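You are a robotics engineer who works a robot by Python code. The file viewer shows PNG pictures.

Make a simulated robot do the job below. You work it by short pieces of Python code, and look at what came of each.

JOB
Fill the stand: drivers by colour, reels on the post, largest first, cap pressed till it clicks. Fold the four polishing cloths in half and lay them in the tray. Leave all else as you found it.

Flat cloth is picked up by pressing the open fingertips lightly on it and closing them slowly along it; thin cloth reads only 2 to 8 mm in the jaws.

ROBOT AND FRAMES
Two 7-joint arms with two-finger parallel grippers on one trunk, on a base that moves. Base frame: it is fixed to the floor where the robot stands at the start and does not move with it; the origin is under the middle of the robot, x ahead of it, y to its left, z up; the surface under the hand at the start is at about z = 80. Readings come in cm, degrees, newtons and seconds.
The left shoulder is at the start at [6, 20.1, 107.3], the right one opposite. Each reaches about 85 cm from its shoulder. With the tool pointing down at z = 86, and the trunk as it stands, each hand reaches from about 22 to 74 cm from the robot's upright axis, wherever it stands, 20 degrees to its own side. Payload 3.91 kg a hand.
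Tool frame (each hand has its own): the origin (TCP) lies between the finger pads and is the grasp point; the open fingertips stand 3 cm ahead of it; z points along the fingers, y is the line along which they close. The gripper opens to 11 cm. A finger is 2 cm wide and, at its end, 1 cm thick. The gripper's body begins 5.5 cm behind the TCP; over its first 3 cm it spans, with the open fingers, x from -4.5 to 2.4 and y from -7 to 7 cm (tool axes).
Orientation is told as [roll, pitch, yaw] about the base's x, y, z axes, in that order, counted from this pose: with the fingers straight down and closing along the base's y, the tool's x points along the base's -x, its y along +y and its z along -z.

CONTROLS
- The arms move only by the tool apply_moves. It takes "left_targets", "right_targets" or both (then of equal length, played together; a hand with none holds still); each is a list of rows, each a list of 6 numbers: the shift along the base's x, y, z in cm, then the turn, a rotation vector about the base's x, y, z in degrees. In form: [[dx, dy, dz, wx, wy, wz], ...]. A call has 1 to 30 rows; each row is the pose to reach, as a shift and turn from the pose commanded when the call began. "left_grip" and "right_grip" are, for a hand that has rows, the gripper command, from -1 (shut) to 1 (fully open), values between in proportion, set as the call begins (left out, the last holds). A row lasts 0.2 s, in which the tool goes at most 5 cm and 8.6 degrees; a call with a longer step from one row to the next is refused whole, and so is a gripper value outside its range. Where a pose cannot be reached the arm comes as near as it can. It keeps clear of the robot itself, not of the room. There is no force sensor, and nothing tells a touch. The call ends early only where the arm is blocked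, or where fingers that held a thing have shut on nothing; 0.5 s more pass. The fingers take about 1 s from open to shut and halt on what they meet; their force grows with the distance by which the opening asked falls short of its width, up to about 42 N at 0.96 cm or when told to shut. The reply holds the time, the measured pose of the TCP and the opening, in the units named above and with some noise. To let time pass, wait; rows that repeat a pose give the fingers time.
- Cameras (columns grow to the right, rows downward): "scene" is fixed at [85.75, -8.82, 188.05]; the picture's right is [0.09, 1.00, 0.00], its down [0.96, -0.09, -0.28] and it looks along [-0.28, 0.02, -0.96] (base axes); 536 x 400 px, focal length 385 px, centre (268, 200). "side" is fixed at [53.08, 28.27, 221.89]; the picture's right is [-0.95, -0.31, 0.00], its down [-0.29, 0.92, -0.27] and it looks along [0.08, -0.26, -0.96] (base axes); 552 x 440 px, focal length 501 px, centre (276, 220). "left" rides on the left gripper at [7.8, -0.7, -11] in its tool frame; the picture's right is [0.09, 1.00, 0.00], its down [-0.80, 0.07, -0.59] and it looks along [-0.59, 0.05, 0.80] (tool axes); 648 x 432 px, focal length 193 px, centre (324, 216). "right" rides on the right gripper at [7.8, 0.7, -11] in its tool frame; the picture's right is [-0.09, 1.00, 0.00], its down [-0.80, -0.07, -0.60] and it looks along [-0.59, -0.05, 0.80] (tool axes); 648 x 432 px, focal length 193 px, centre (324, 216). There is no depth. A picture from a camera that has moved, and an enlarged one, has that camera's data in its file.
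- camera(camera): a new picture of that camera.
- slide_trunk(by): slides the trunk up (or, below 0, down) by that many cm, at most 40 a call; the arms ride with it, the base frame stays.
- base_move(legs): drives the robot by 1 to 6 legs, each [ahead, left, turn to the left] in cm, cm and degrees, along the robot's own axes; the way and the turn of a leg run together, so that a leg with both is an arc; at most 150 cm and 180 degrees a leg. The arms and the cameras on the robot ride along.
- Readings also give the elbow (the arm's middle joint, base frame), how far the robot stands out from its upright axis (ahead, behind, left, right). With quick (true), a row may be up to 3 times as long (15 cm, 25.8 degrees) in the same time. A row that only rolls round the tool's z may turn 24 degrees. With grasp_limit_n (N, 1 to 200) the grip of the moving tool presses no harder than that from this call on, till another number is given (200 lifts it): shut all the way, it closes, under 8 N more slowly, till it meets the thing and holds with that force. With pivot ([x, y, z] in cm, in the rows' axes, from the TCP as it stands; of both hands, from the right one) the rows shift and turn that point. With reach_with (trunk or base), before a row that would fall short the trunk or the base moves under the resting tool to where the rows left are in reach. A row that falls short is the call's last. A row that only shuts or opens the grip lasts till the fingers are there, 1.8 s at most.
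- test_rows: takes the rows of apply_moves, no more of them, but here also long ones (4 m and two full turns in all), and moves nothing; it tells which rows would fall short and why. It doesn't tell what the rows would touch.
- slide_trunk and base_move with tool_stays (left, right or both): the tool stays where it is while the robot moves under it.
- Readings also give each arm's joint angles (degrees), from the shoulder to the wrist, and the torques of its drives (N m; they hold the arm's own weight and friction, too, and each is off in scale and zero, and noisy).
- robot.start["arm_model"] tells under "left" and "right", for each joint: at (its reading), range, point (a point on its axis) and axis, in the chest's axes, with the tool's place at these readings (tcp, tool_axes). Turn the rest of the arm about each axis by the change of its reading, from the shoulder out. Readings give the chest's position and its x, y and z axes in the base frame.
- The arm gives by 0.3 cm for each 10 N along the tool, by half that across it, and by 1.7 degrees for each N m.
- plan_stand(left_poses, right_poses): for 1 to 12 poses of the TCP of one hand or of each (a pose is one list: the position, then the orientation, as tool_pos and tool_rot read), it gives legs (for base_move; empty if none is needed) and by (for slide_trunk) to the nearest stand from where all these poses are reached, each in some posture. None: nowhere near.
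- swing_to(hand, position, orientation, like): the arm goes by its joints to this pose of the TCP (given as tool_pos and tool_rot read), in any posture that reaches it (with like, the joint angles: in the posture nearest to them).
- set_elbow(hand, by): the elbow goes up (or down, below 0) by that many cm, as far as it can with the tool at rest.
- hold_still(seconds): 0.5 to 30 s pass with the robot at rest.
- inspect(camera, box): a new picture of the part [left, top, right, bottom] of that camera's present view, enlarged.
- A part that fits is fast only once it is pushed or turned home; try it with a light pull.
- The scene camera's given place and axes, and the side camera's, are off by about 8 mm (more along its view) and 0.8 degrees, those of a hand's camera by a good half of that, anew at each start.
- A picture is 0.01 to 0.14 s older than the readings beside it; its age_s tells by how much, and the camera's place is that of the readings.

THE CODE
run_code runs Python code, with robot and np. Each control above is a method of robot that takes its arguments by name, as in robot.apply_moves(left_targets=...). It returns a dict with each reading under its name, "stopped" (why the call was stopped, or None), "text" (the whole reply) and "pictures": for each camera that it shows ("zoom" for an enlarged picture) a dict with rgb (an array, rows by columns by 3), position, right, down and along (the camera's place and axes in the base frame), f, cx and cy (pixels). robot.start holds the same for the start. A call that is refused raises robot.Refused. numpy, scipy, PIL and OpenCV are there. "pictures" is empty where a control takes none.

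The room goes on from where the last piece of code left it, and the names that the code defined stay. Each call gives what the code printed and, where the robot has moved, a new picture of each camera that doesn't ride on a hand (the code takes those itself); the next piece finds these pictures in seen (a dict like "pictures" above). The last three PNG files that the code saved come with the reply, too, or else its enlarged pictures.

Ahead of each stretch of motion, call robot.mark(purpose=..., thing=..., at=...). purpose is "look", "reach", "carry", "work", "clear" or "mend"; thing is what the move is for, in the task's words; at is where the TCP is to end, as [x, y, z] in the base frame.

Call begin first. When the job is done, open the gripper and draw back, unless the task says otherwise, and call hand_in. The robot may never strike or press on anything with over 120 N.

Request:
begin()

```text
The code runs in /workdir/runs/start0.
t: 0.0
left_tool_pos: [44.58, -0.25, 103.34]
left_tool_rot: [0.1, 0.0, 0.0]
left_gripper_width: 10.99
left_joint angles: [-36.4, 37.2, -5.2, 88.8, -15.2, 65.7, 39.7]
left_joint torques: [-3.88, -8.39, 2.26, -3.89, 0.1, 0.04, -0.05]
left_elbow: [22.5, 18.0, 136.8]
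right_tool_pos: [38.56, -41.94, 104.85]
right_tool_rot: [0.1, 0.1, 0.1]
right_gripper_width: 10.99
right_joint angles: [24.2, 9.2, 0.6, 97.3, -20.1, 66.5, -16.7]
right_joint torques: [-2.47, -10.03, 1.71, -5.28, 0.05, -0.02, 0.01]
right_elbow: [10.9, -33.7, 137.9]
trunk travel left (down, up): [-51.7, 7.3]
robot x, y, heading: [0.2, -0.05, 0.2]
stands out: [50.0, 29.0, 30.0, 49.0]
chest position: [0.18, -0.1, 107.3]
chest axes: [[1.0, 0.0, -0.0016], [0.0, 1.0, 0.001], [0.0016, -0.001, 1.0]]
at 0 s; pictures: scene, side
```

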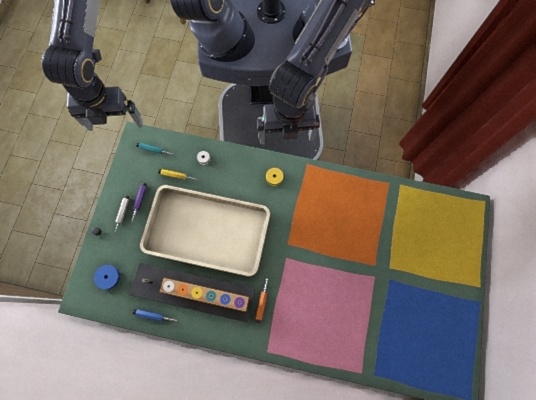

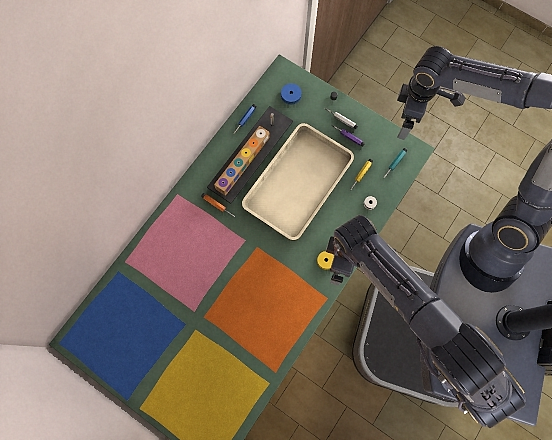

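```python
import numpy as np, cv2
from PIL import Image
print(robot.start.keys())
for k,v in robot.start.items():
    if k not in('pictures','text'): print(k,v)
for n,p in robot.start['pictures'].items():
    print(n,{k:v for k,v in p.items() if k!='rgb'})
r=robot.inspect(camera='scene',box=[120,250,280,340])
print({k:v for k,v in r['pictures']['zoom'].items() if k!='rgb'}, r['pictures']['zoom']['rgb'].shape)
Image.fromarray(r['pictures']['zoom']['rgb']).save('a.png')
r=robot.inspect(camera='side',box=[190,95,310,230])
Image.fromarray(r['pictures']['zoom']['rgb']).save('b.png')
r=robot.inspect(camera='scene',box=[70,130,230,260])
Image.fromarray(r['pictures']['zoom']['rgb']).save('c.png')
```

```text
dict_keys(['stopped', 'text', 't', 'left_tool_pos', 'left_tool_rot', 'left_gripper_width', 'left_joint angles', 'left_joint torques', 'left_elbow', 'right_tool_pos', 'right_tool_rot', 'right_gripper_width', 'right_joint angles', 'right_joint torques', 'right_elbow', 'trunk travel left (down, up)', 'robot x, y, heading', 'stands out', 'chest position', 'chest axes', 'pictures', 'arm_model'])
stopped None
t 0.0
left_tool_pos [44.58, -0.25, 103.34]
left_tool_rot [0.1, 0.0, 0.0]
left_gripper_width 10.99
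left_joint angles [-36.4, 37.2, -5.2, 88.8, -15.2, 65.7, 39.7]
left_joint torques [-3.88, -8.39, 2.26, -3.89, 0.1, 0.04, -0.05]
left_elbow [22.5, 18.0, 136.8]
right_tool_pos [38.56, -41.94, 104.85]
right_tool_rot [0.1, 0.1, 0.1]
right_gripper_width 10.99
right_joint angles [24.2, 9.2, 0.6, 97.3, -20.1, 66.5, -16.7]
right_joint torques [-2.47, -10.03, 1.71, -5.28, 0.05, -0.02, 0.01]
right_elbow [10.9, -33.7, 137.9]
trunk travel left (down, up) [-51.7, 7.3]
robot x, y, heading [0.2, -0.05, 0.2]
stands out [50.0, 29.0, 30.0, 49.0]
chest position [0.18, -0.1, 107.3]
chest axes [[1.0, 0.0, -0.0016], [0.0, 1.0, 0.001], [0.0016, -0.001, 1.0]]
arm_model {'left': {'at': [-36.37, 37.24, -5.19, 88.78, -15.2, 65.66, 39.67], 'range': [[-129.0, 129.0], [-84.0, 118.0], [-147.0, 147.0], [2.0, 152.0], [-164.0, 164.0], [-115.0, 115.0], [-172.0, 172.0]], 'point': [[5.85, 14.71, -15.1], [5.82, 20.25, 0.01], [10.75, 19.6, 8.85], [22.24, 18.11, 29.48], [29.26, 12.3, 25.39], [44.18, -0.03, 16.7], [44.2, -0.04, 9.7]], 'axis': [[-0.0015, 0.3438, 0.939], [0.5935, 0.7561, -0.2759], [-0.4858, 0.0632, -0.8718], [0.5329, 0.812, -0.2381], [-0.7031, 0.5815, 0.4094], [0.6378, 0.7703, 0.0012], [-0.003, 0.0009, 1.0]], 'slides': [False, False, False, False, False, False, False], 'tcp': [44.24, -0.05, -3.8], 'tool_axes': [[-1.0, -0.0008, -0.003], [-0.0008, 1.0, -0.0009], [0.003, -0.0009, -1.0]]}, 'right': {'at': [24.2, 9.23, 0.65, 97.29, -20.11, 66.49, -16.69], 'range': [[-129.0, 129.0], [-84.0, 118.0], [-147.0, 147.0], [2.0, 152.0], [-164.0, 164.0], [-115.0, 115.0], [-172.0, 172.0]], 'point': [[5.85, -14.53, -15.07], [5.82, -20.04, 0.05], [7.29, -24.09, 9.23], [10.72, -33.53, 30.65], [19.5, -36.15, 26.69], [38.16, -41.72, 18.28], [38.18, -41.73, 11.28]], 'axis': [[0.0015, 0.342, -0.9397], [0.4095, 0.8571,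 0.3126], [0.1448, -0.3993, 0.9053], [0.3993, 0.8607, 0.3158], [0.8797, -0.2625, -0.3966], [0.2861, 0.9582, 0.0002], [0.0024, -0.0005, -1.0]], 'slides': [False, False, False, False, False, False, False], 'tcp': [38.21, -41.74, -2.22], 'tool_axes': [[-1.0, -0.0012, -0.0024], [-0.0012, 1.0, -0.0005], [0.0024, -0.0005, -1.0]]}}
scene {'position': array([ 85.75,  -8.82, 188.05]), 'right': array([0.0892, 0.996 , 0.    ]), 'down': array([ 0.9571, -0.0857, -0.2767]), 'along': array([-0.2756,  0.0247, -0.9609]), 'f': 384.9, 'cx': 268.0, 'cy': 200.0, 'age_s': 0.05}
right {'position': array([ 30.83, -41.28, 115.91]), 'right': array([ 8.630e-02,  9.962e-01, -3.000e-04]), 'down': array([ 0.8015, -0.0693,  0.594 ]), 'along': array([ 0.5918, -0.0515, -0.8045]), 'f': 192.6, 'cx': 324.0, 'cy': 216.0, 'age_s': 0.035}
left {'position': array([ 36.79,  -0.89, 114.21]), 'right': array([-8.910e-02,  9.961e-01, -3.000e-04]), 'down': array([0.8009, 0.0718, 0.5946]), 'along': array([ 0.5921,  0.0528, -0.8041]), 'f': 192.6, 'cx': 324.0, 'cy': 216.0, 'age_s': 0.038}
side {'position': array([ 53.08,  28.27, 221.89]), 'right': array([-0.9523, -0.3052,  0.    ]), 'down': array([-0.2939,  0.9172, -0.269 ]), 'along': array([ 0.0821, -0.2561, -0.9632]), 'f': 501.0, 'cx': 276.0, 'cy': 220.0, 'age_s': 0.041}
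{'position': array([ 85.75,  -8.82, 188.05]), 'right': array([0.0892, 0.996 , 0.    ]), 'down': array([ 0.9571, -0.0857, -0.2767]), 'along': array([-0.2756,  0.0247, -0.9609]), 'f': 1289.5, 'cx': 495.8, 'cy': -118.2, 'age_s': 0.05} (400, 536, 3)
at 0 s; pictures: a.png, b.png, c.png
```

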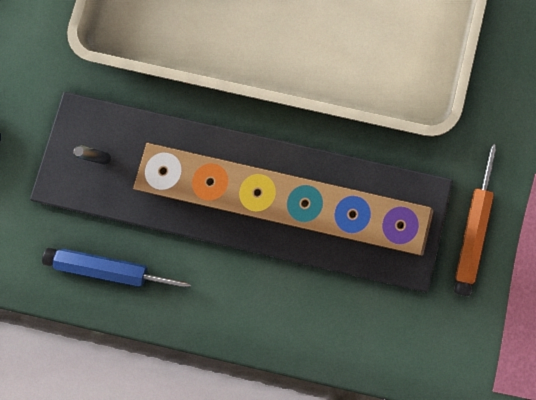

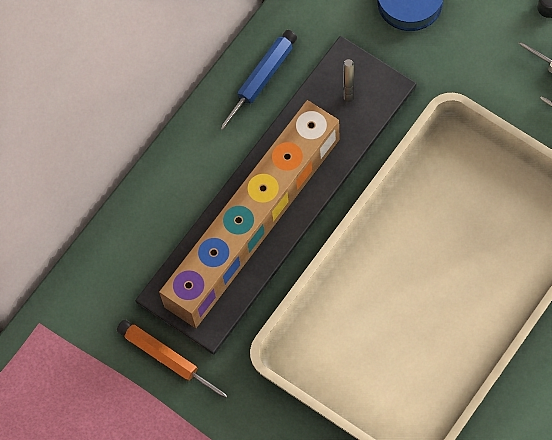

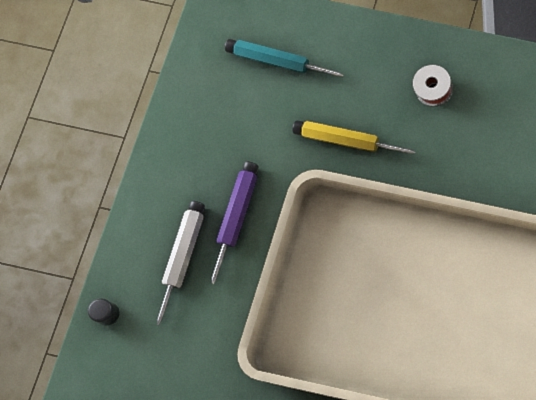

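```python
def cam(n,save=None,scale=1):
    r=robot.camera(camera=n); p=r['pictures'][n]
    if save:
        im=Image.fromarray(p['rgb'])
        if scale!=1: im=im.resize((int(im.width*scale),int(im.height*scale)),Image.LANCZOS)
        im.save(save)
    return p
def zoom(n,box,save=None,scale=1):
    r=robot.inspect(camera=n,box=[int(b) for b in box]); p=r['pictures']['zoom']
    if save:
        im=Image.fromarray(p['rgb'])
        if scale!=1: im=im.resize((int(im.width*scale),int(im.height*scale)),Image.LANCZOS)
        im.save(save)
    return p
L0=cam('left','a.png',1.5); R0=cam('right','b.png',1.5); S0=cam('scene','c.png',2)
D0=cam('side')
```

```text
at 0 s; pictures: a.png, b.png, c.png
```

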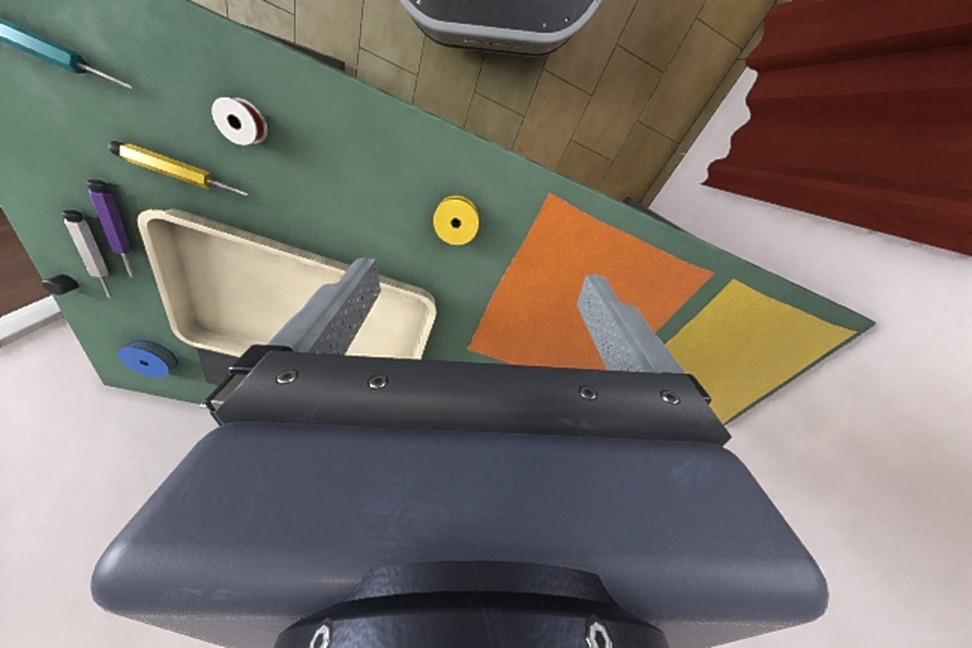

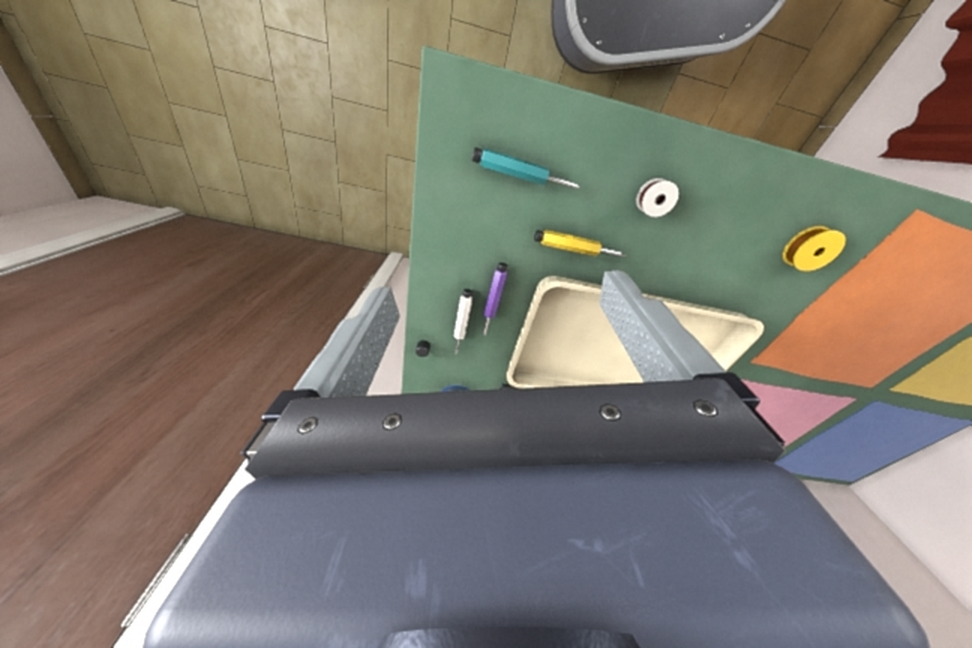

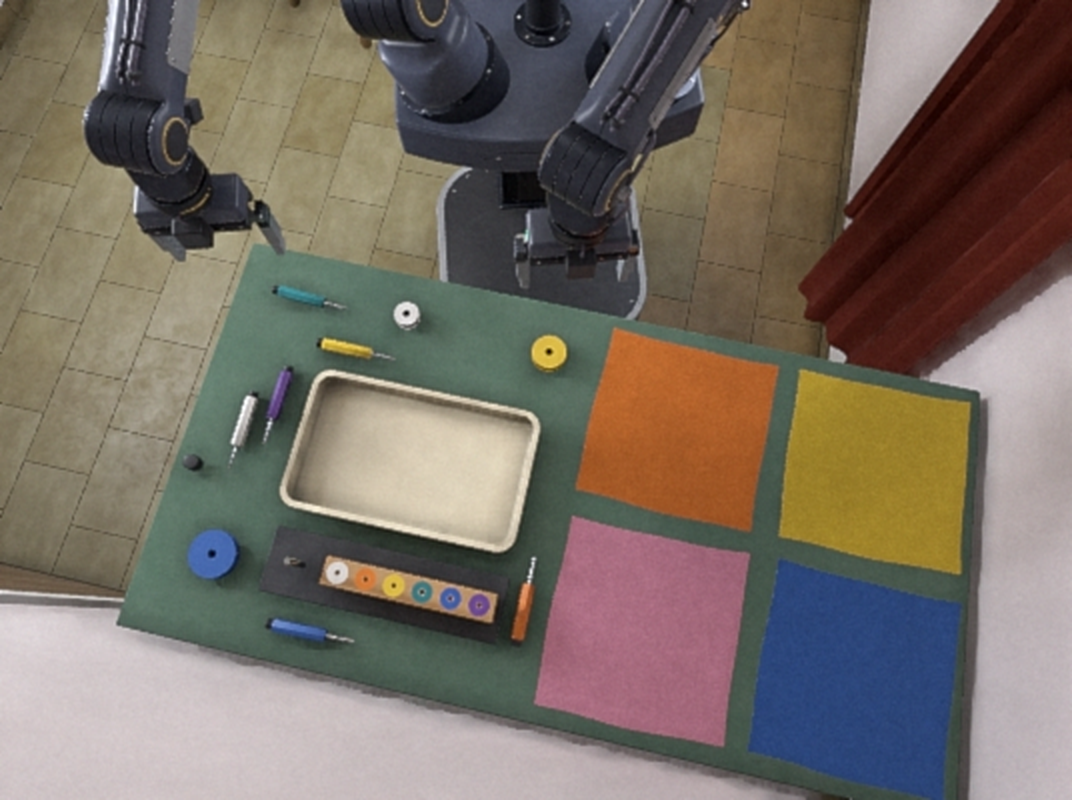

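```python
import time, pickle
from scipy.spatial.transform import Rotation as Rot
from scipy.optimize import least_squares
SZ={'scene':(536,400),'side':(552,440),'left':(648,432),'right':(648,432)}
F0={'scene':384.9,'side':501.0,'left':192.6,'right':192.6}
def mosaic(n,box,s=4):
    """sharp picture of box at s times; returns picture dict"""
    W,H=SZ[n]; tw,th=W//s,H//s
    x0,y0,x1,y1=box
    out=np.zeros(((y1-y0)*s,(x1-x0)*s,3),np.uint8)
    base=None
    xs=list(range(x0,max(x0+1,x1-tw),tw-4))+[max(0,x1-tw)]
    ys=list(range(y0,max(y0+1,y1-th),th-4))+[max(0,y1-th)]
    for y in ys:
        for x in xs:
            p=zoom(n,[x,y,x+tw,y+th])
            if base is None:
                base=dict(p); base['f']=F0[n]*s; base['cx']=(W/2-x0)*s; base['cy']=(H/2-y0)*s
            k=base['f']/p['f']
            # continuous coords: u_out = (u-cx)*k+cx_out ; pixel index = u-0.5
            M=np.array([[k,0,base['cx']-p['cx']*k+0.5*k-0.5],[0,k,base['cy']-p['cy']*k+0.5*k-0.5]])
            w=cv2.warpAffine(p['rgb'],M,(out.shape[1],out.shape[0]),flags=cv2.INTER_LINEAR)
            m=cv2.warpAffine(np.ones(p['rgb'].shape[:2],np.float32),M,(out.shape[1],out.shape[0]),flags=cv2.INTER_LINEAR)>0.999
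            out[m]=w[m]
    base['rgb']=out; base['name']=n
    return base
t=time.time()
MS=mosaic('scene',[50,115,500,400],4); print(time.time()-t)
MD=mosaic('side',[40,45,440,440],4)
Image.fromarray(MS['rgb']).save('a.png');Image.fromarray(MD['rgb']).save('b.png')
print(time.time()-t)
```

```text
3.0967016220092773
9.553543090820312
at 0 s; pictures: a.png, b.png
```

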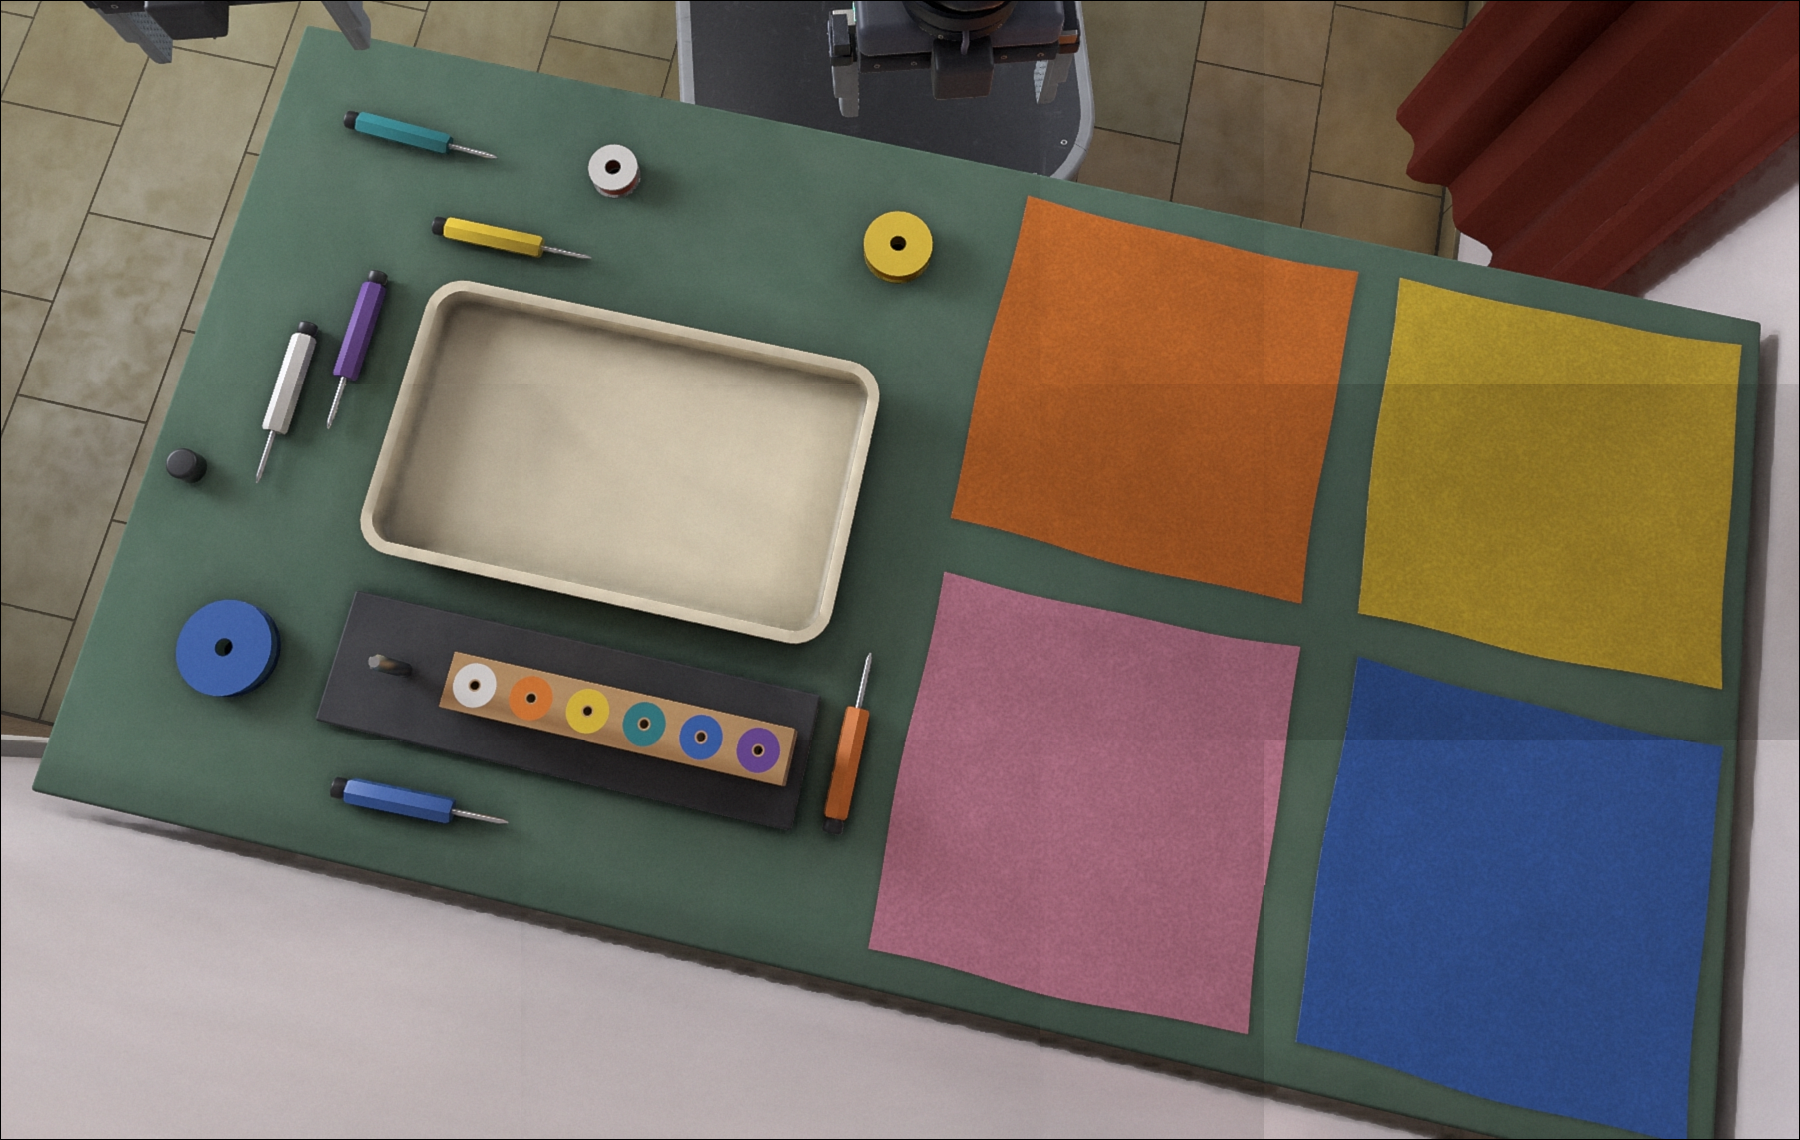

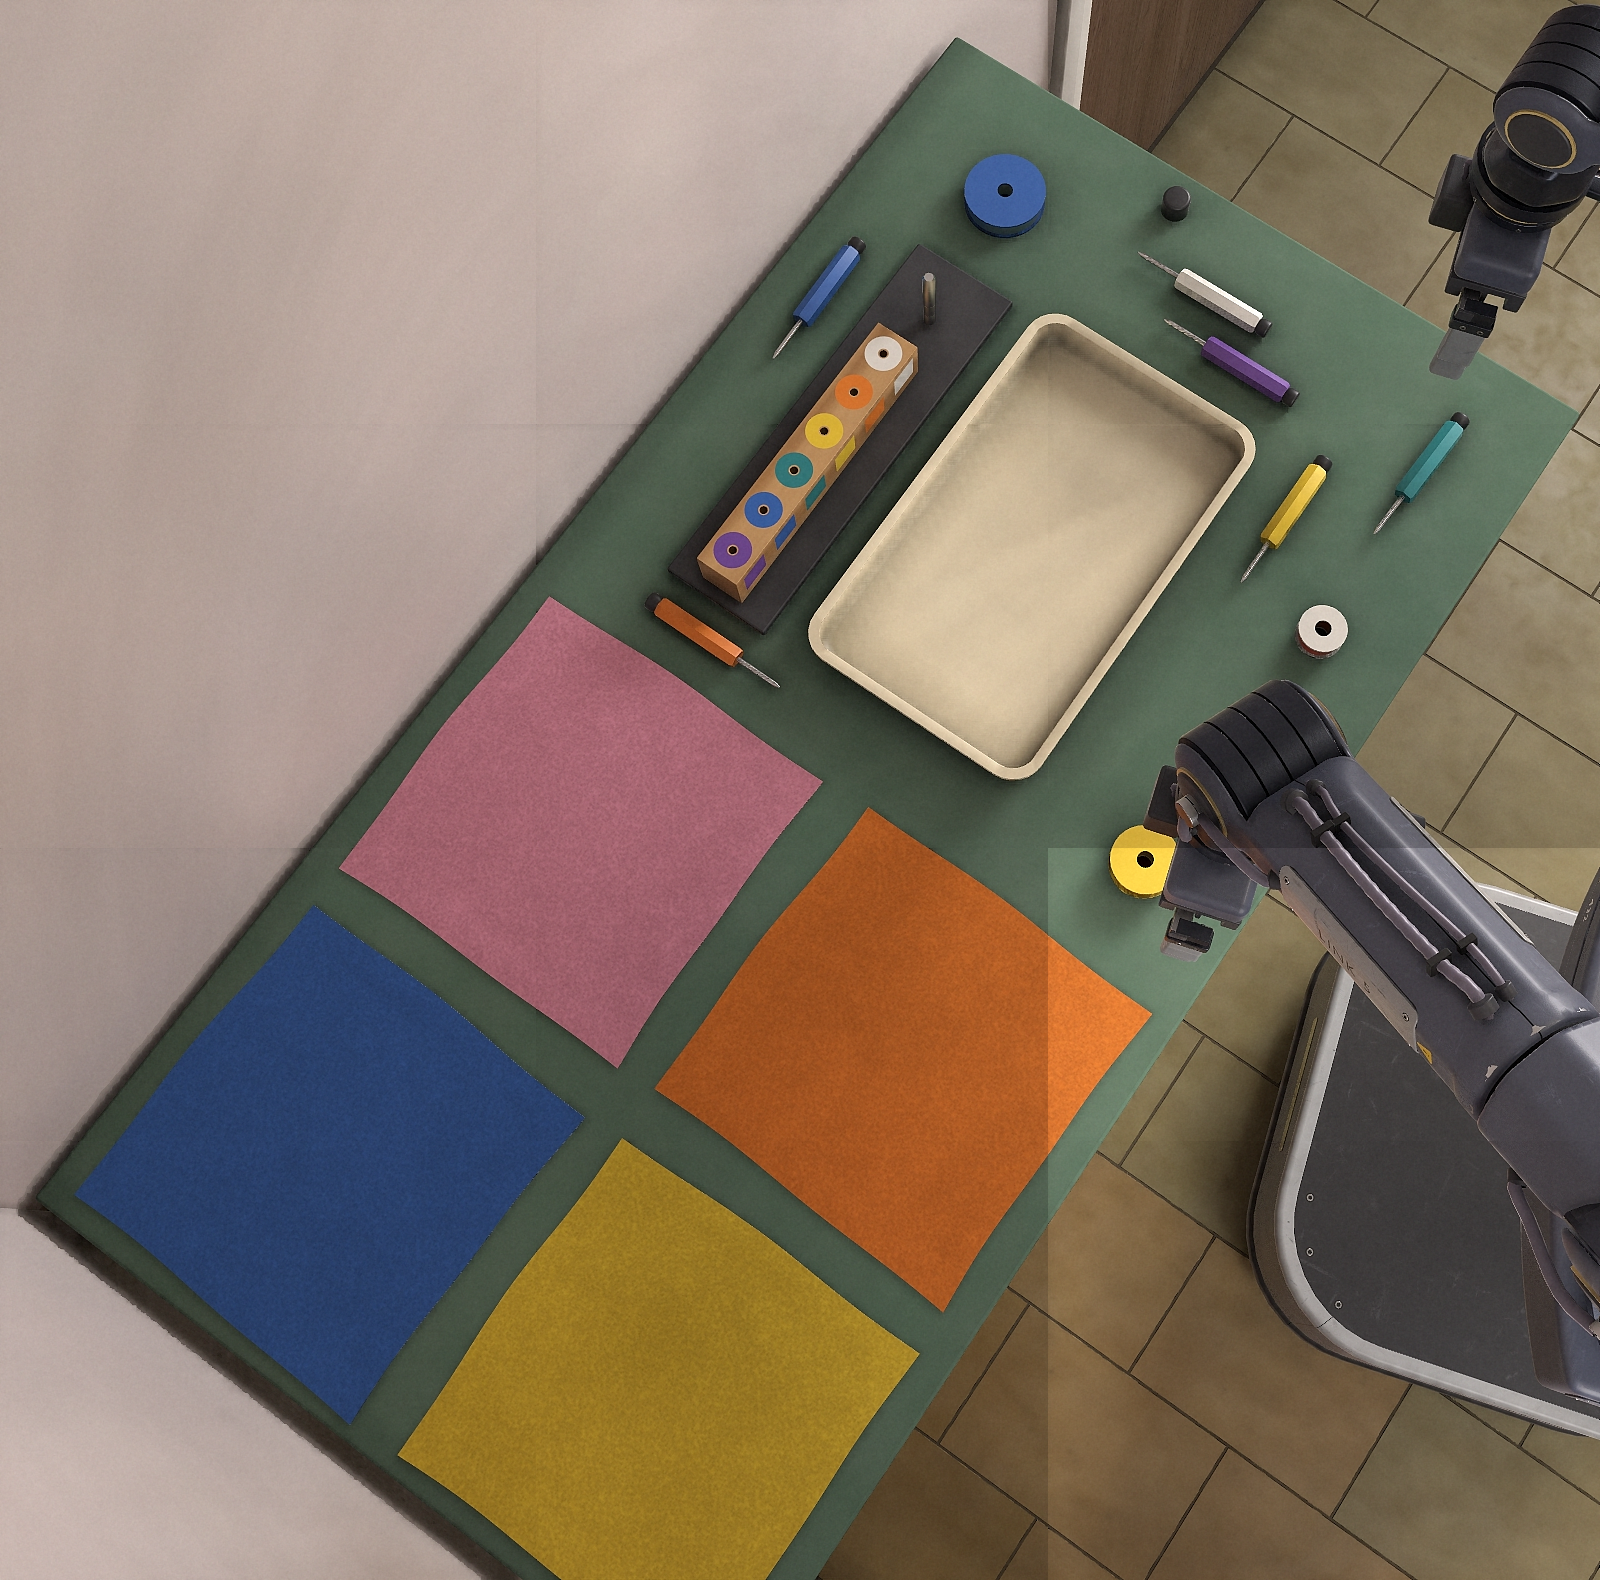

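```python
ML=mosaic('left',[0,0,600,290],3)
MR=mosaic('right',[230,20,648,340],4)
Image.fromarray(ML['rgb']).save('a.png');Image.fromarray(MR['rgb']).save('b.png')
for M in (ML,MR): print({k:v for k,v in M.items() if k!='rgb'})
r=robot.camera(camera='left'); print(r.keys()); print(r['text'])
```

```text
{'position': array([ 36.79,  -0.89, 114.21]), 'right': array([-8.910e-02,  9.961e-01, -3.000e-04]), 'down': array([0.8009, 0.0718, 0.5946]), 'along': array([ 0.5921,  0.0528, -0.8041]), 'f': 577.8, 'cx': 972.0, 'cy': 648.0, 'age_s': 0.038, 'name': 'left'}
{'position': array([ 30.83, -41.28, 115.91]), 'right': array([ 8.630e-02,  9.962e-01, -3.000e-04]), 'down': array([ 0.8015, -0.0693,  0.594 ]), 'along': array([ 0.5918, -0.0515, -0.8045]), 'f': 770.4, 'cx': 376.0, 'cy': 784.0, 'age_s': 0.035, 'name': 'right'}
dict_keys(['stopped', 'text', 'taken', 'pictures'])
taken
at 0 s; pictures: a.png, b.png
```

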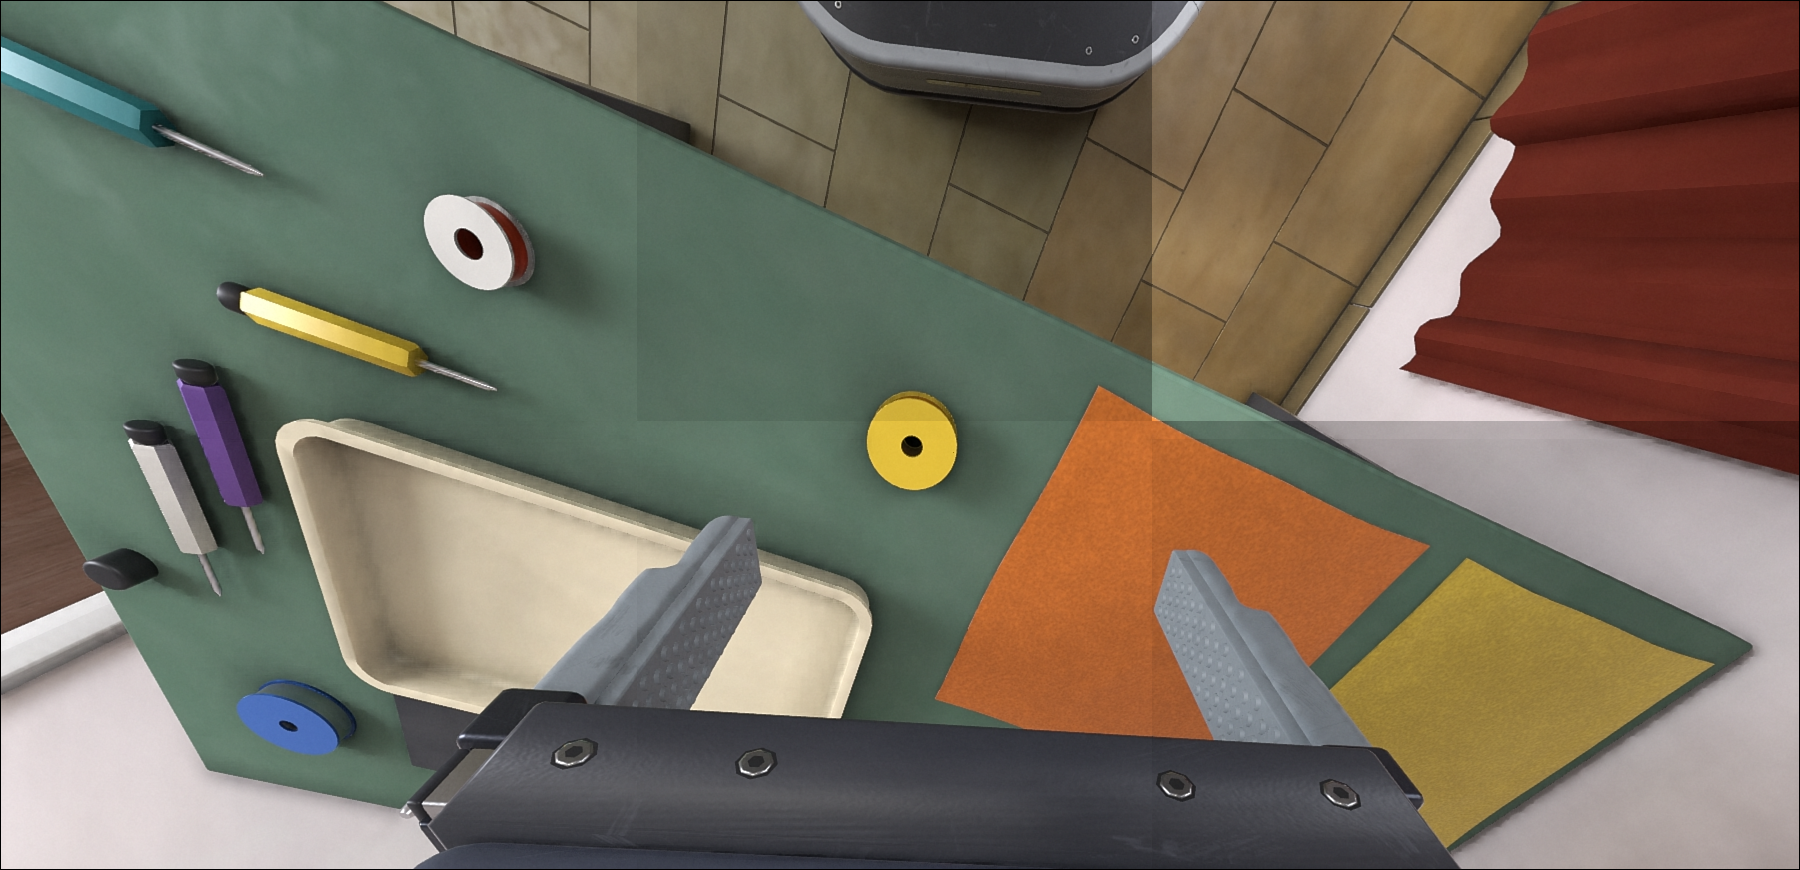

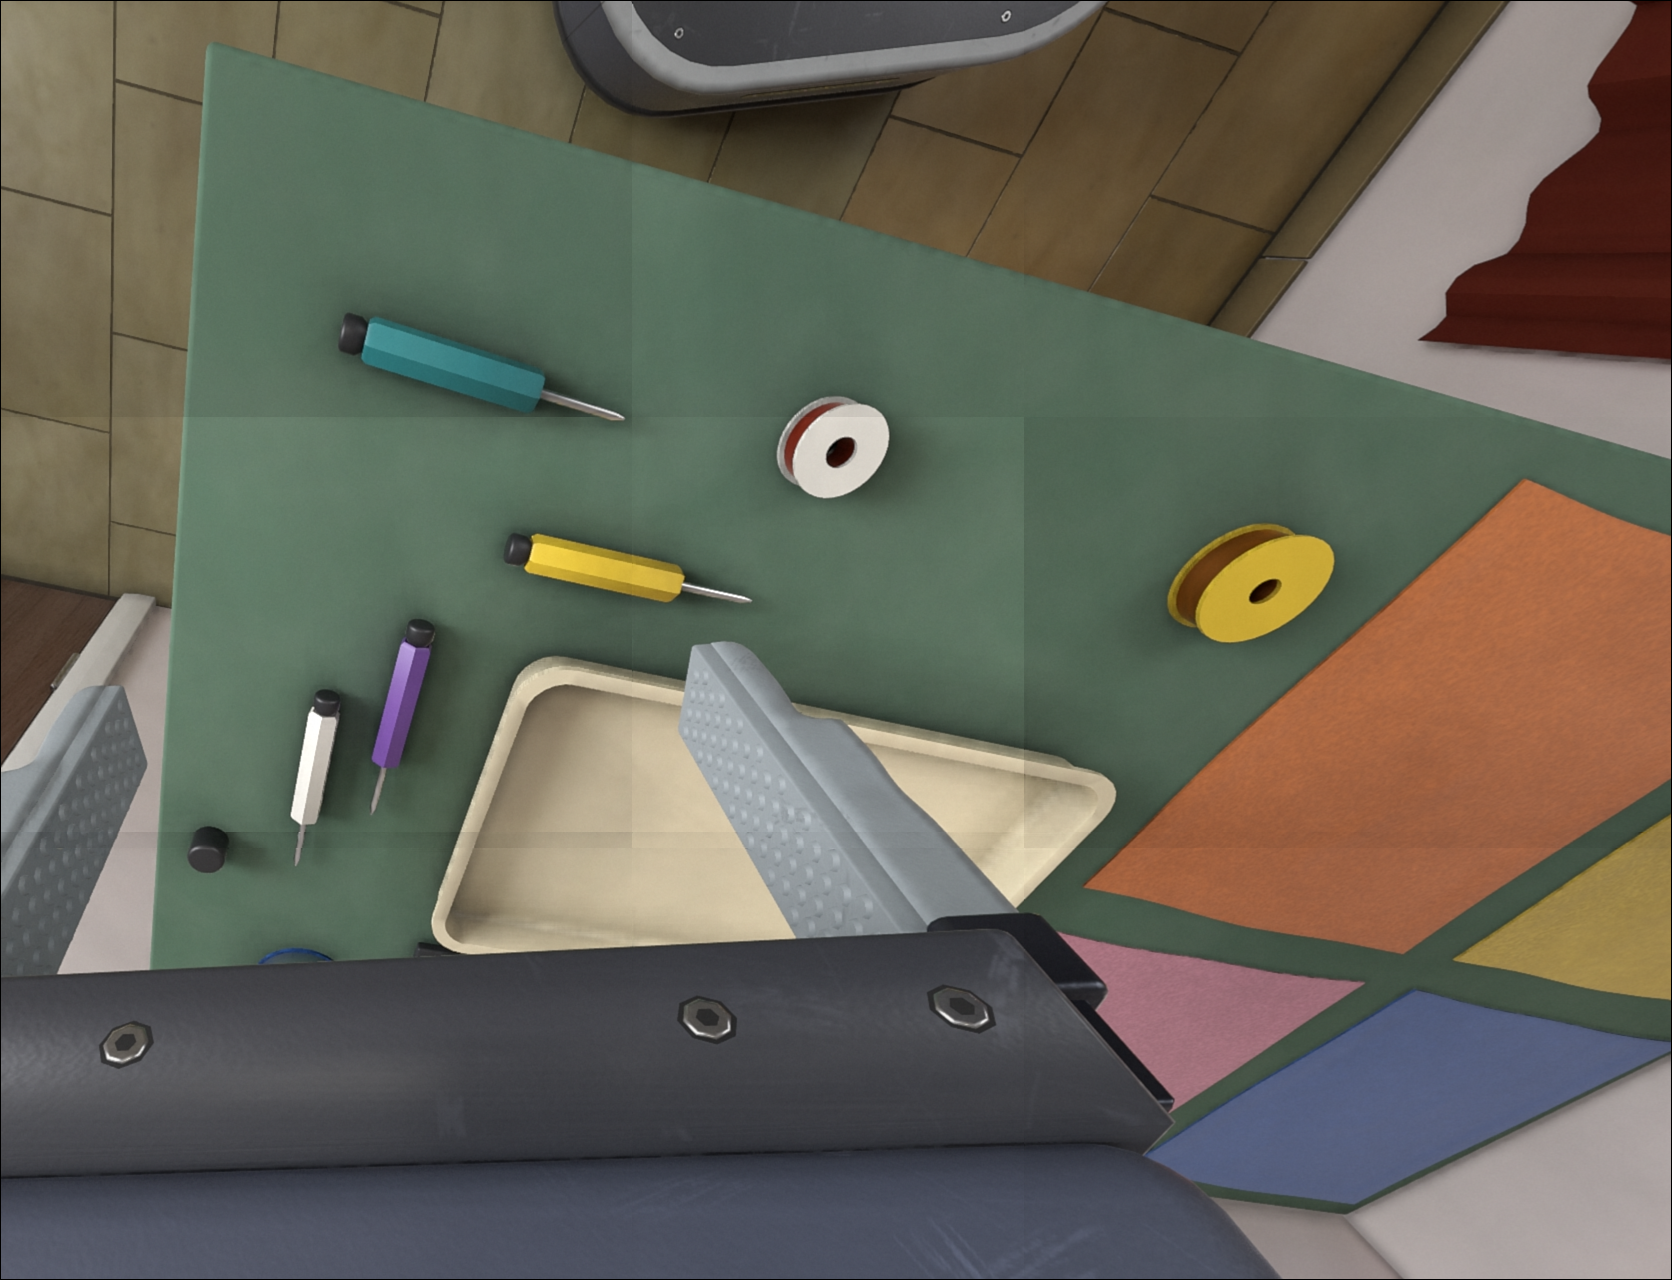

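```python
lib=r'''
import numpy as np, cv2
from scipy.spatial.transform import Rotation as Rot
from scipy.optimize import least_squares
def camR(p): 
    R=np.array([p['right'],p['down'],p['along']],float).T
    u,s,vt=np.linalg.svd(R); return u@vt
def corr(p,e):
    R=camR(p); return np.array(p['position'],float)+R@e[:3], R@Rot.from_rotvec(np.radians(e[3:6])).as_matrix()
def proj_(p,e,X):
    c,R=corr(p,e); q=(np.atleast_2d(X)-c)@R
    return np.c_[p['cx']+p['f']*q[:,0]/q[:,2],p['cy']+p['f']*q[:,1]/q[:,2]]
def ray_(p,e,uv):
    c,R=corr(p,e); d=R@np.array([(uv[0]-p['cx'])/p['f'],(uv[1]-p['cy'])/p['f'],1.]); return c,d/np.linalg.norm(d)
def tri_(rays):
    A=np.zeros((3,3));b=np.zeros(3)
    for c,d in rays:
        P=np.eye(3)-np.outer(d,d);A+=P;b+=P@c
    return np.linalg.solve(A,b)
'''
exec(lib)
obs={}
obs['MS']=dict(TNR=(305,28),TFR=(33,790),TNL=(1761,323),O1=(1028,196),O2=(1358,272),O3=(1301,603),O4=(951,518),Y1=(1400,278),Y2=(1741,345),Y3=(1722,689),Y4=(1358,613),P1=(945,572),P2=(1300,647),P3=(1248,1034),P4=(868,948),B1=(1358,657),B2=(1722,746),B4=(1296,1042),
 rw=(613,167),ry=(898,243),rb=(223.5,647),t_teal=(497,157),t_yellow=(592,258),t_purple=(329,429),t_white=(257,484),t_blue=(509,822),t_orange=(870,653),
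 h0=(475,685.5),h1=(531,698),h2=(587.5,711),h3=(644,724),h4=(701,737),h5=(758,750),cap=(181,463),post=(375,662))
obs['MD']=dict(TNR=(1579,412),TFR=(957,38),TFL=(37,1196),O1=(1152,1014),O2=(944,1312),O3=(655,1088),O4=(869,807),Y1=(920,1354),Y3=(398,1454),Y4=(622,1138),P1=(823,782),P2=(618,1068),P3=(339,868),P4=(549,597),B1=(584,1118),B2=(351,1425),B3=(75,1195),B4=(314,905),
 rw=(1323,628),ry=(1145,859.5),rb=(1005,190),t_teal=(1374,534),t_yellow=(1242,582),t_purple=(1164,320),t_white=(1138,253),t_blue=(773,358),t_orange=(780,687),
 h0=(883,353.5),h1=(854,392),h2=(824,431),h3=(794,470),h4=(763.5,510),h5=(733,550),cap=(1177,198),post=(929,277))
obs['ML']=dict(TFR=(208,769),TNL=(1753,647),O1=(1098,386),O2=(1429,546),O4=(935,699),Y1=(1467,558),Y2=(1714,664),rw=(468.5,243.5),ry=(912,446),rb=(288.5,726),t_teal=(263,175),t_yellow=(497,390),t_purple=(263,554),t_white=(220,597),cap=(104,573))
obs['MR']=dict(TNR=(208,43),TFL=(1348,1213),O1=(1525,479),O3=(1405,953),O4=(1083,887),Y4=(1452,960),P2=(1366,983),B1=(1415,990),B3=(1354,1204),rw=(841,452),ry=(1265,591),t_teal=(625,419),t_yellow=(752,601),t_purple=(372,815),t_white=(296,866),cap=(205,857))
V=dict(MS=MS,MD=MD,ML=ML,MR=MR)
CAMS=['scene','side','left','right']
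E={c:np.zeros(6) for c in CAMS}
names=sorted({k for o in obs.values() for k in o})
X0={n:tri_([ray_(V[v],E[V[v]['name']],o[n]) for v,o in obs.items() if n in o]) for n in names}
flat=[n for n in names if n[0] in 'OYPB' and len(n)==2]
def res(x):
    e=x[:24].reshape(4,6); P=x[24:-1].reshape(-1,3); zt=x[-1]; out=[]
    for v,o in obs.items():
        ks=list(o); uv=proj_(V[v],e[CAMS.index(V[v]['name'])],P[[names.index(k) for k in ks]])
        w=np.array([0.4 if k[0]=='T' else 1 for k in ks])[:,None]
        out.append(((uv-np.array([o[k] for k in ks]))*w).ravel()/0.8)
    sg=np.array([[.5,.5,.8,.5,.5,.5]]*2+[[.27,.27,.4,.28,.28,.28]]*2)
    out.append((e/sg).ravel())
    out.append((P[[names.index(k) for k in flat],2]-zt)/0.05)
    return np.concatenate(out)
x0=np.r_[np.zeros(24),np.array([X0[n] for n in names]).ravel(),80]
s=least_squares(res,x0,loss='soft_l1')
np.set_printoptions(precision=2,suppress=True,linewidth=160)
print(s.cost,s.x[:24].reshape(4,6),s.x[-1])
E={c:s.x[:24].reshape(4,6)[i] for i,c in enumerate(CAMS)}
PT={n:s.x[24:-1].reshape(-1,3)[i] for i,n in enumerate(names)}
for n in names: print(n,PT[n],[ (v,np.round(proj_(V[v],E[V[v]['name']],PT[n])[0]-o[n],1).tolist()) for v,o in obs.items() if n in o])
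```

```text
22.909394767318105 [[ 0.39  0.04  0.52  0.42  0.05 -0.66]
 [ 0.44 -0.25  0.11  0.22  0.07 -0.07]
 [ 0.19  0.59 -0.13  0.01 -0.09  0.45]
 [-0.22 -0.17  0.18  0.31 -0.33 -0.45]] 80.48782330783412
B1 [79.3  25.91 80.49] [('MS', [0.4, 0.5]), ('MD', [0.4, -0.3]), ('MR', [0.1, -0.3])]
B2 [87.01 49.42 80.48] [('MS', [0.3, -0.2]), ('MD', [-0.0, -0.3])]
B3 [110.69  41.44  80.48] [('MD', [-0.1, -0.2]), ('MR', [0.2, -0.1])]
B4 [102.9   17.87  80.48] [('MS', [-0.0, -0.3]), ('MD', [-0.3, -0.1])]
O1 [43.88  6.98 80.48] [('MS', [-0.1, 0.2]), ('MD', [0.2, -0.4]), ('ML', [0.4, -0.1]), ('MR', [0.1, 0.1])]
O2 [51.7  30.55 80.49] [('MS', [-0.2, -0.0]), ('MD', [-0.4, -0.1]), ('ML', [0.2, -0.2])]
O3 [75.31 22.57 80.52] [('MS', [0.1, -0.3]), ('MD', [0.1, 1.0]), ('MR', [-0.8, 0.2])]
O4 [67.54 -1.   80.49] [('MS', [-0.1, -0.1]), ('MD', [-0.5, 0.0]), ('ML', [-0.2, 0.0]), ('MR', [0.1, -0.3])]
P1 [71.27 -1.76 80.49] [('MS', [0.0, -0.1]), ('MD', [-0.1, -0.1])]
P2 [78.27 22.04 80.52] [('MS', [0.1, -0.3]), ('MD', [-0.1, 0.4]), ('MR', [-0.6, -0.1])]
P3 [102.2   14.86  80.49] [('MS', [-0.2, 0.0]), ('MD', [-0.1, 0.2])]
P4 [95.18 -8.95 80.48] [('MS', [0.6, 0.2]), ('MD', [0.6, -0.4])]
TFL [113.09  42.38  80.38] [('MD', [0.7, 1.3]), ('MR', [-1.1, 1.9])]
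TFR [ 80.93 -63.83  80.19] [('MS', [-0.2, -0.5]), ('MD', [-0.5, -0.1]), ('ML', [0.2, -0.1])]
TNL [57.8  59.4  80.25] [('MS', [0.0, -0.0]), ('ML', [-0.0, 0.0])]
TNR [ 25.48 -47.08  80.17] [('MS', [1.2, -1.6]), ('MD', [0.3, 1.0]), ('MR', [-0.8, 0.7])]
Y1 [52.38 33.58 80.47] [('MS', [0.1, -0.2]), ('MD', [0.1, -0.3]), ('ML', [0.2, 0.3])]
Y2 [59.37 57.41 80.49] [('MS', [0.3, -0.3]), ('ML', [-0.3, -0.0])]
Y3 [83.33 50.21 80.5 ] [('MS', [-0.8, 0.2]), ('MD', [-0.1, 0.7])]
Y4 [76.35 26.38 80.44] [('MS', [-0.3, 0.7]), ('MD', [0.2, -0.3]), ('MR', [1.1, 0.1])]
cap [ 59.75 -54.27  82.01] [('MS', [-0.2, -0.5]), ('MD', [0.9, 0.3]), ('ML', [0.6, 0.7]), ('MR', [-0.4, 0.2])]
h0 [ 76.89 -33.09  85.47] [('MS', [0.1, 0.0]), ('MD', [0.1, -0.1])]
h1 [ 77.96 -29.5   85.42] [('MS', [0.1, 0.1]), ('MD', [0.1, -0.1])]
h2 [ 79.07 -25.88  85.41] [('MS', [0.2, 0.1]), ('MD', [0.2, -0.1])]
h3 [ 80.17 -22.28  85.42] [('MS', [0.1, 0.1]), ('MD', [0.1, -0.1])]
h4 [ 81.27 -18.66  85.38] [('MS', [0.1, 0.1]), ('MD', [0.2, -0.1])]
h5 [ 82.35 -15.07  85.38] [('MS', [0.1, 0.0]), ('MD', [0.1, -0.0])]
post [ 75.15 -38.78  88.11] [('MS', [-0.3, -0.2]), ('MD', [-0.3, 0.3])]
rb [ 72.78 -50.72  82.14] [('MS', [0.3, 0.6]), ('MD', [0.0, 0.3]), ('ML', [-0.7, -0.2])]
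rw [ 39.89 -23.57  82.17] [('MS', [-0.4, 0.1]), ('MD', [0.3, 0.3]), ('ML', [0.0, 0.2]), ('MR', [0.0, 0.0])]
ry [47.47 -3.07 82.16] [('MS', [0.2, 0.4]), ('MD', [0.5, -0.1]), ('ML', [-0.0, 0.2]), ('MR', [0.0, -0.1])]
t_blue [ 85.5  -31.89  81.53] [('MS', [-0.2, -0.2]), ('MD', [-0.3, 0.2])]
t_orange [76.45 -7.39 81.23] [('MS', [-0.0, -0.0]), ('MD', [-0.0, 0.0])]
t_purple [ 57.93 -44.31  81.26] [('MS', [-0.3, -0.1]), ('MD', [-0.2, -0.3]), ('ML', [0.1, 0.1]), ('MR', [0.3, -0.3])]
t_teal [ 38.11 -32.22  81.3 ] [('MS', [0.5, 0.7]), ('MD', [0.1, -0.1]), ('ML', [-0.2, -0.0]), ('MR', [0.0, -0.1])]
t_white [ 61.5  -49.21  81.26] [('MS', [0.1, -0.3]), ('MD', [-0.8, -0.7]), ('ML', [-0.0, -0.5]), ('MR', [0.1, 0.0])]
t_yellow [ 46.54 -25.47  81.29] [('MS', [-0.6, -0.3]), ('MD', [-1.1, 0.6]), ('ML', [-0.1, -0.2]), ('MR', [0.0, 0.1])]
at 0 s; pictures: none, as the robot has not moved
```

```python
def ray(p,uv): return ray_(p,E[p['name']],uv)
def proj(p,X): return proj_(p,E[p['name']],np.array(X,float))
def onz(p,uv,z):
    c,d=ray(p,uv); return c+d*(z-c[2])/d[2]
def tri(*a): 
    rays=[ray(p,uv) for p,uv in a]; X=tri_(rays)
    return X
ang=np.arctan2(*(PT['h5']-PT['h0'])[:2]); print(np.degrees(ang), np.degrees(np.arctan2(*(PT['TFL']-PT['TFR'])[:2])))
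TH=-np.radians(16.85)
U=np.array([np.cos(TH),np.sin(TH),0]);Vv=np.array([-np.sin(TH),np.cos(TH),0]);Z=np.array([0,0,1.])
O=np.array([25.48,-47.08,0]); RT=np.c_[U,Vv,Z]
def T(X): return (np.array(X,float)-O)@RT
def B(x): return np.array(x,float)@RT.T+O
for n in names: print(n,T(PT[n]))
print('robot',T([0,0,0]))
print('legs',T(onz(ML,(690,125),0)),T(onz(ML,(690,143),0)),T(onz(ML,(1255,395),0)))
print('left base board',T(onz(ML,(1283,402),0)),T(onz(ML,(1520,5),0)),T(onz(MR,(1208,325),0)),T(onz(MR,(1450,2),0)))
print('door',T(onz(MR,(120,597),0)),T(onz(MR,(155,598),0)),T(onz(MR,(0,577),0)),T(onz(MD,(1150,150),0)),T(onz(MD,(1258,2),0)))
print('curtain bottom',T(tri((ML,(1400,368)),(MR,(1418,339)))))
print('tray', T(tri((MS,(465,281)),(MD,(1254,462)))))
for z in (83,83.5,84): print(z,[T(onz(MS,uv,z)) for uv in [(660,320),(398,405),(600,603),(855,510)]],'\n',[T(onz(MD,uv,z)) for uv in [(1143,612),(1160,372),(920,470),(910,718)]])
print('plate',T(tri((MS,(356,591)),(MD,(1012,303)))),T(tri((MS,(317,718)),(MD,(919,245)))),T(tri((MS,(819,696)),(MD,(765,632)))),T(tri((MS,(793,830)),(MD,(668,570)))))
print('block',T(tri((MS,(455,652)),(MD,(918,347)))),T(tri((MS,(440,707)),(MD,(880,323)))),T(tri((MS,(795,728)),(MD,(738,583)))),T(tri((MS,(783,785)),(MD,(698,556)))))
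print('base front',onz(ML,(1000,112),3),onz(MR,(780,105),3),onz(MD,(1250,1230),10))
a=zoom('scene',[170,0,380,160],'a.png',2); b=zoom('side',[340,200,552,440],'b.png',2); c=zoom('side',[380,30,552,170],'c.png',2)
```

```text
16.864456634168153 16.841634248043167
B1 [30.35 85.45 80.49]
B2 [ 30.92 110.2   80.48]
B3 [ 55.89 109.42  80.48]
B4 [55.27 84.6  80.48]
O1 [ 1.94 57.08 80.48]
O2 [ 2.59 81.89 80.49]
O3 [27.5  81.11 80.52]
O4 [26.89 56.29 80.49]
P1 [30.69 56.65 80.49]
P2 [30.49 81.45 80.52]
P3 [55.48 81.52 80.49]
P4 [55.65 56.7  80.48]
TFL [ 57.91 111.02  80.38]
TFR [57.93  0.05 80.19]
TNL [  0.06 111.28  80.25]
TNR [ 0.   -0.   80.17]
Y1 [ 2.36 85.   80.47]
Y2 [  2.15 109.83  80.49]
Y3 [ 27.17 109.88  80.5 ]
Y4 [27.4  85.05 80.44]
cap [34.88  3.05 82.01]
h0 [45.15 28.29 85.47]
h1 [45.13 32.03 85.42]
h2 [45.14 35.82 85.41]
h3 [45.15 39.59 85.42]
h4 [45.15 43.37 85.38]
h5 [45.15 47.13 85.38]
post [45.13 22.34 88.11]
rb [46.33 10.23 82.14]
rw [ 6.98 26.67 82.17]
ry [ 8.29 48.5  82.16]
t_blue [53.04 31.93 81.53]
t_orange [37.28 52.76 81.23]
t_purple [30.26 12.06 81.26]
t_teal [ 7.78 17.88 81.3 ]
t_white [35.09  8.4  81.26]
t_yellow [13.89 26.79 81.29]
robot [-38.03  37.67   0.  ]
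legs [2.3  5.22 0.  ] [4.38 5.41 0.  ] [  2.51 106.88   0.  ]
left base board [  1.59 112.57   0.  ] [-51.62 108.64   0.  ] [ -8.15 112.52   0.  ] [-38.39 112.97   0.  ]
door [ 59.16 -23.82   0.  ] [ 58.15 -18.38   0.  ] [ 59.81 -42.25   0.  ] [ 59.29 -45.55   0.  ] [ 59.58 -71.26   0.  ]
curtain bottom [ -8.97 110.34  25.85]
tray [18.07 18.87 83.02]
83 [array([17.9 , 33.23, 83.  ]), array([27.85, 16.94, 83.  ]), array([38.09, 34.31, 83.  ]), array([28.23, 49.72, 83.  ])] 
 [array([18.44, 33.42, 83.  ]), array([27.81, 16.7 , 83.  ]), array([38.17, 33.55, 83.  ]), array([27.82, 49.66, 83.  ])]
83.5 [array([18.03, 33.33, 83.5 ]), array([27.94, 17.12, 83.5 ]), array([38.13, 34.41, 83.5 ]), array([28.32, 49.74, 83.5 ])] 
 [array([18.39, 33.58, 83.5 ]), array([27.73, 16.93, 83.5 ]), array([38.05, 33.71, 83.5 ]), array([27.74, 49.77, 83.5 ])]
84 [array([18.17, 33.43, 84.  ]), array([28.03, 17.29, 84.  ]), array([38.17, 34.51, 84.  ]), array([28.4 , 49.76, 84.  ])] 
 [array([18.34, 33.75, 84.  ]), array([27.64, 17.15, 84.  ]), array([37.92, 33.88, 84.  ]), array([27.65, 49.88, 84.  ])]
plate [40.74 17.36 80.95] [49.42 17.51 81.25] [40.76 49.96 80.94] [49.52 50.19 81.06]
block [43.36 26.34 85.32] [46.91 26.29 85.06] [43.29 49.09 85.73] [46.86 49.13 85.84]
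base front [24.36  2.63  3.  ] [24.1   2.48  3.  ] [23.8  14.67 10.  ]
at 0 s; pictures: a.png, b.png, c.png
```

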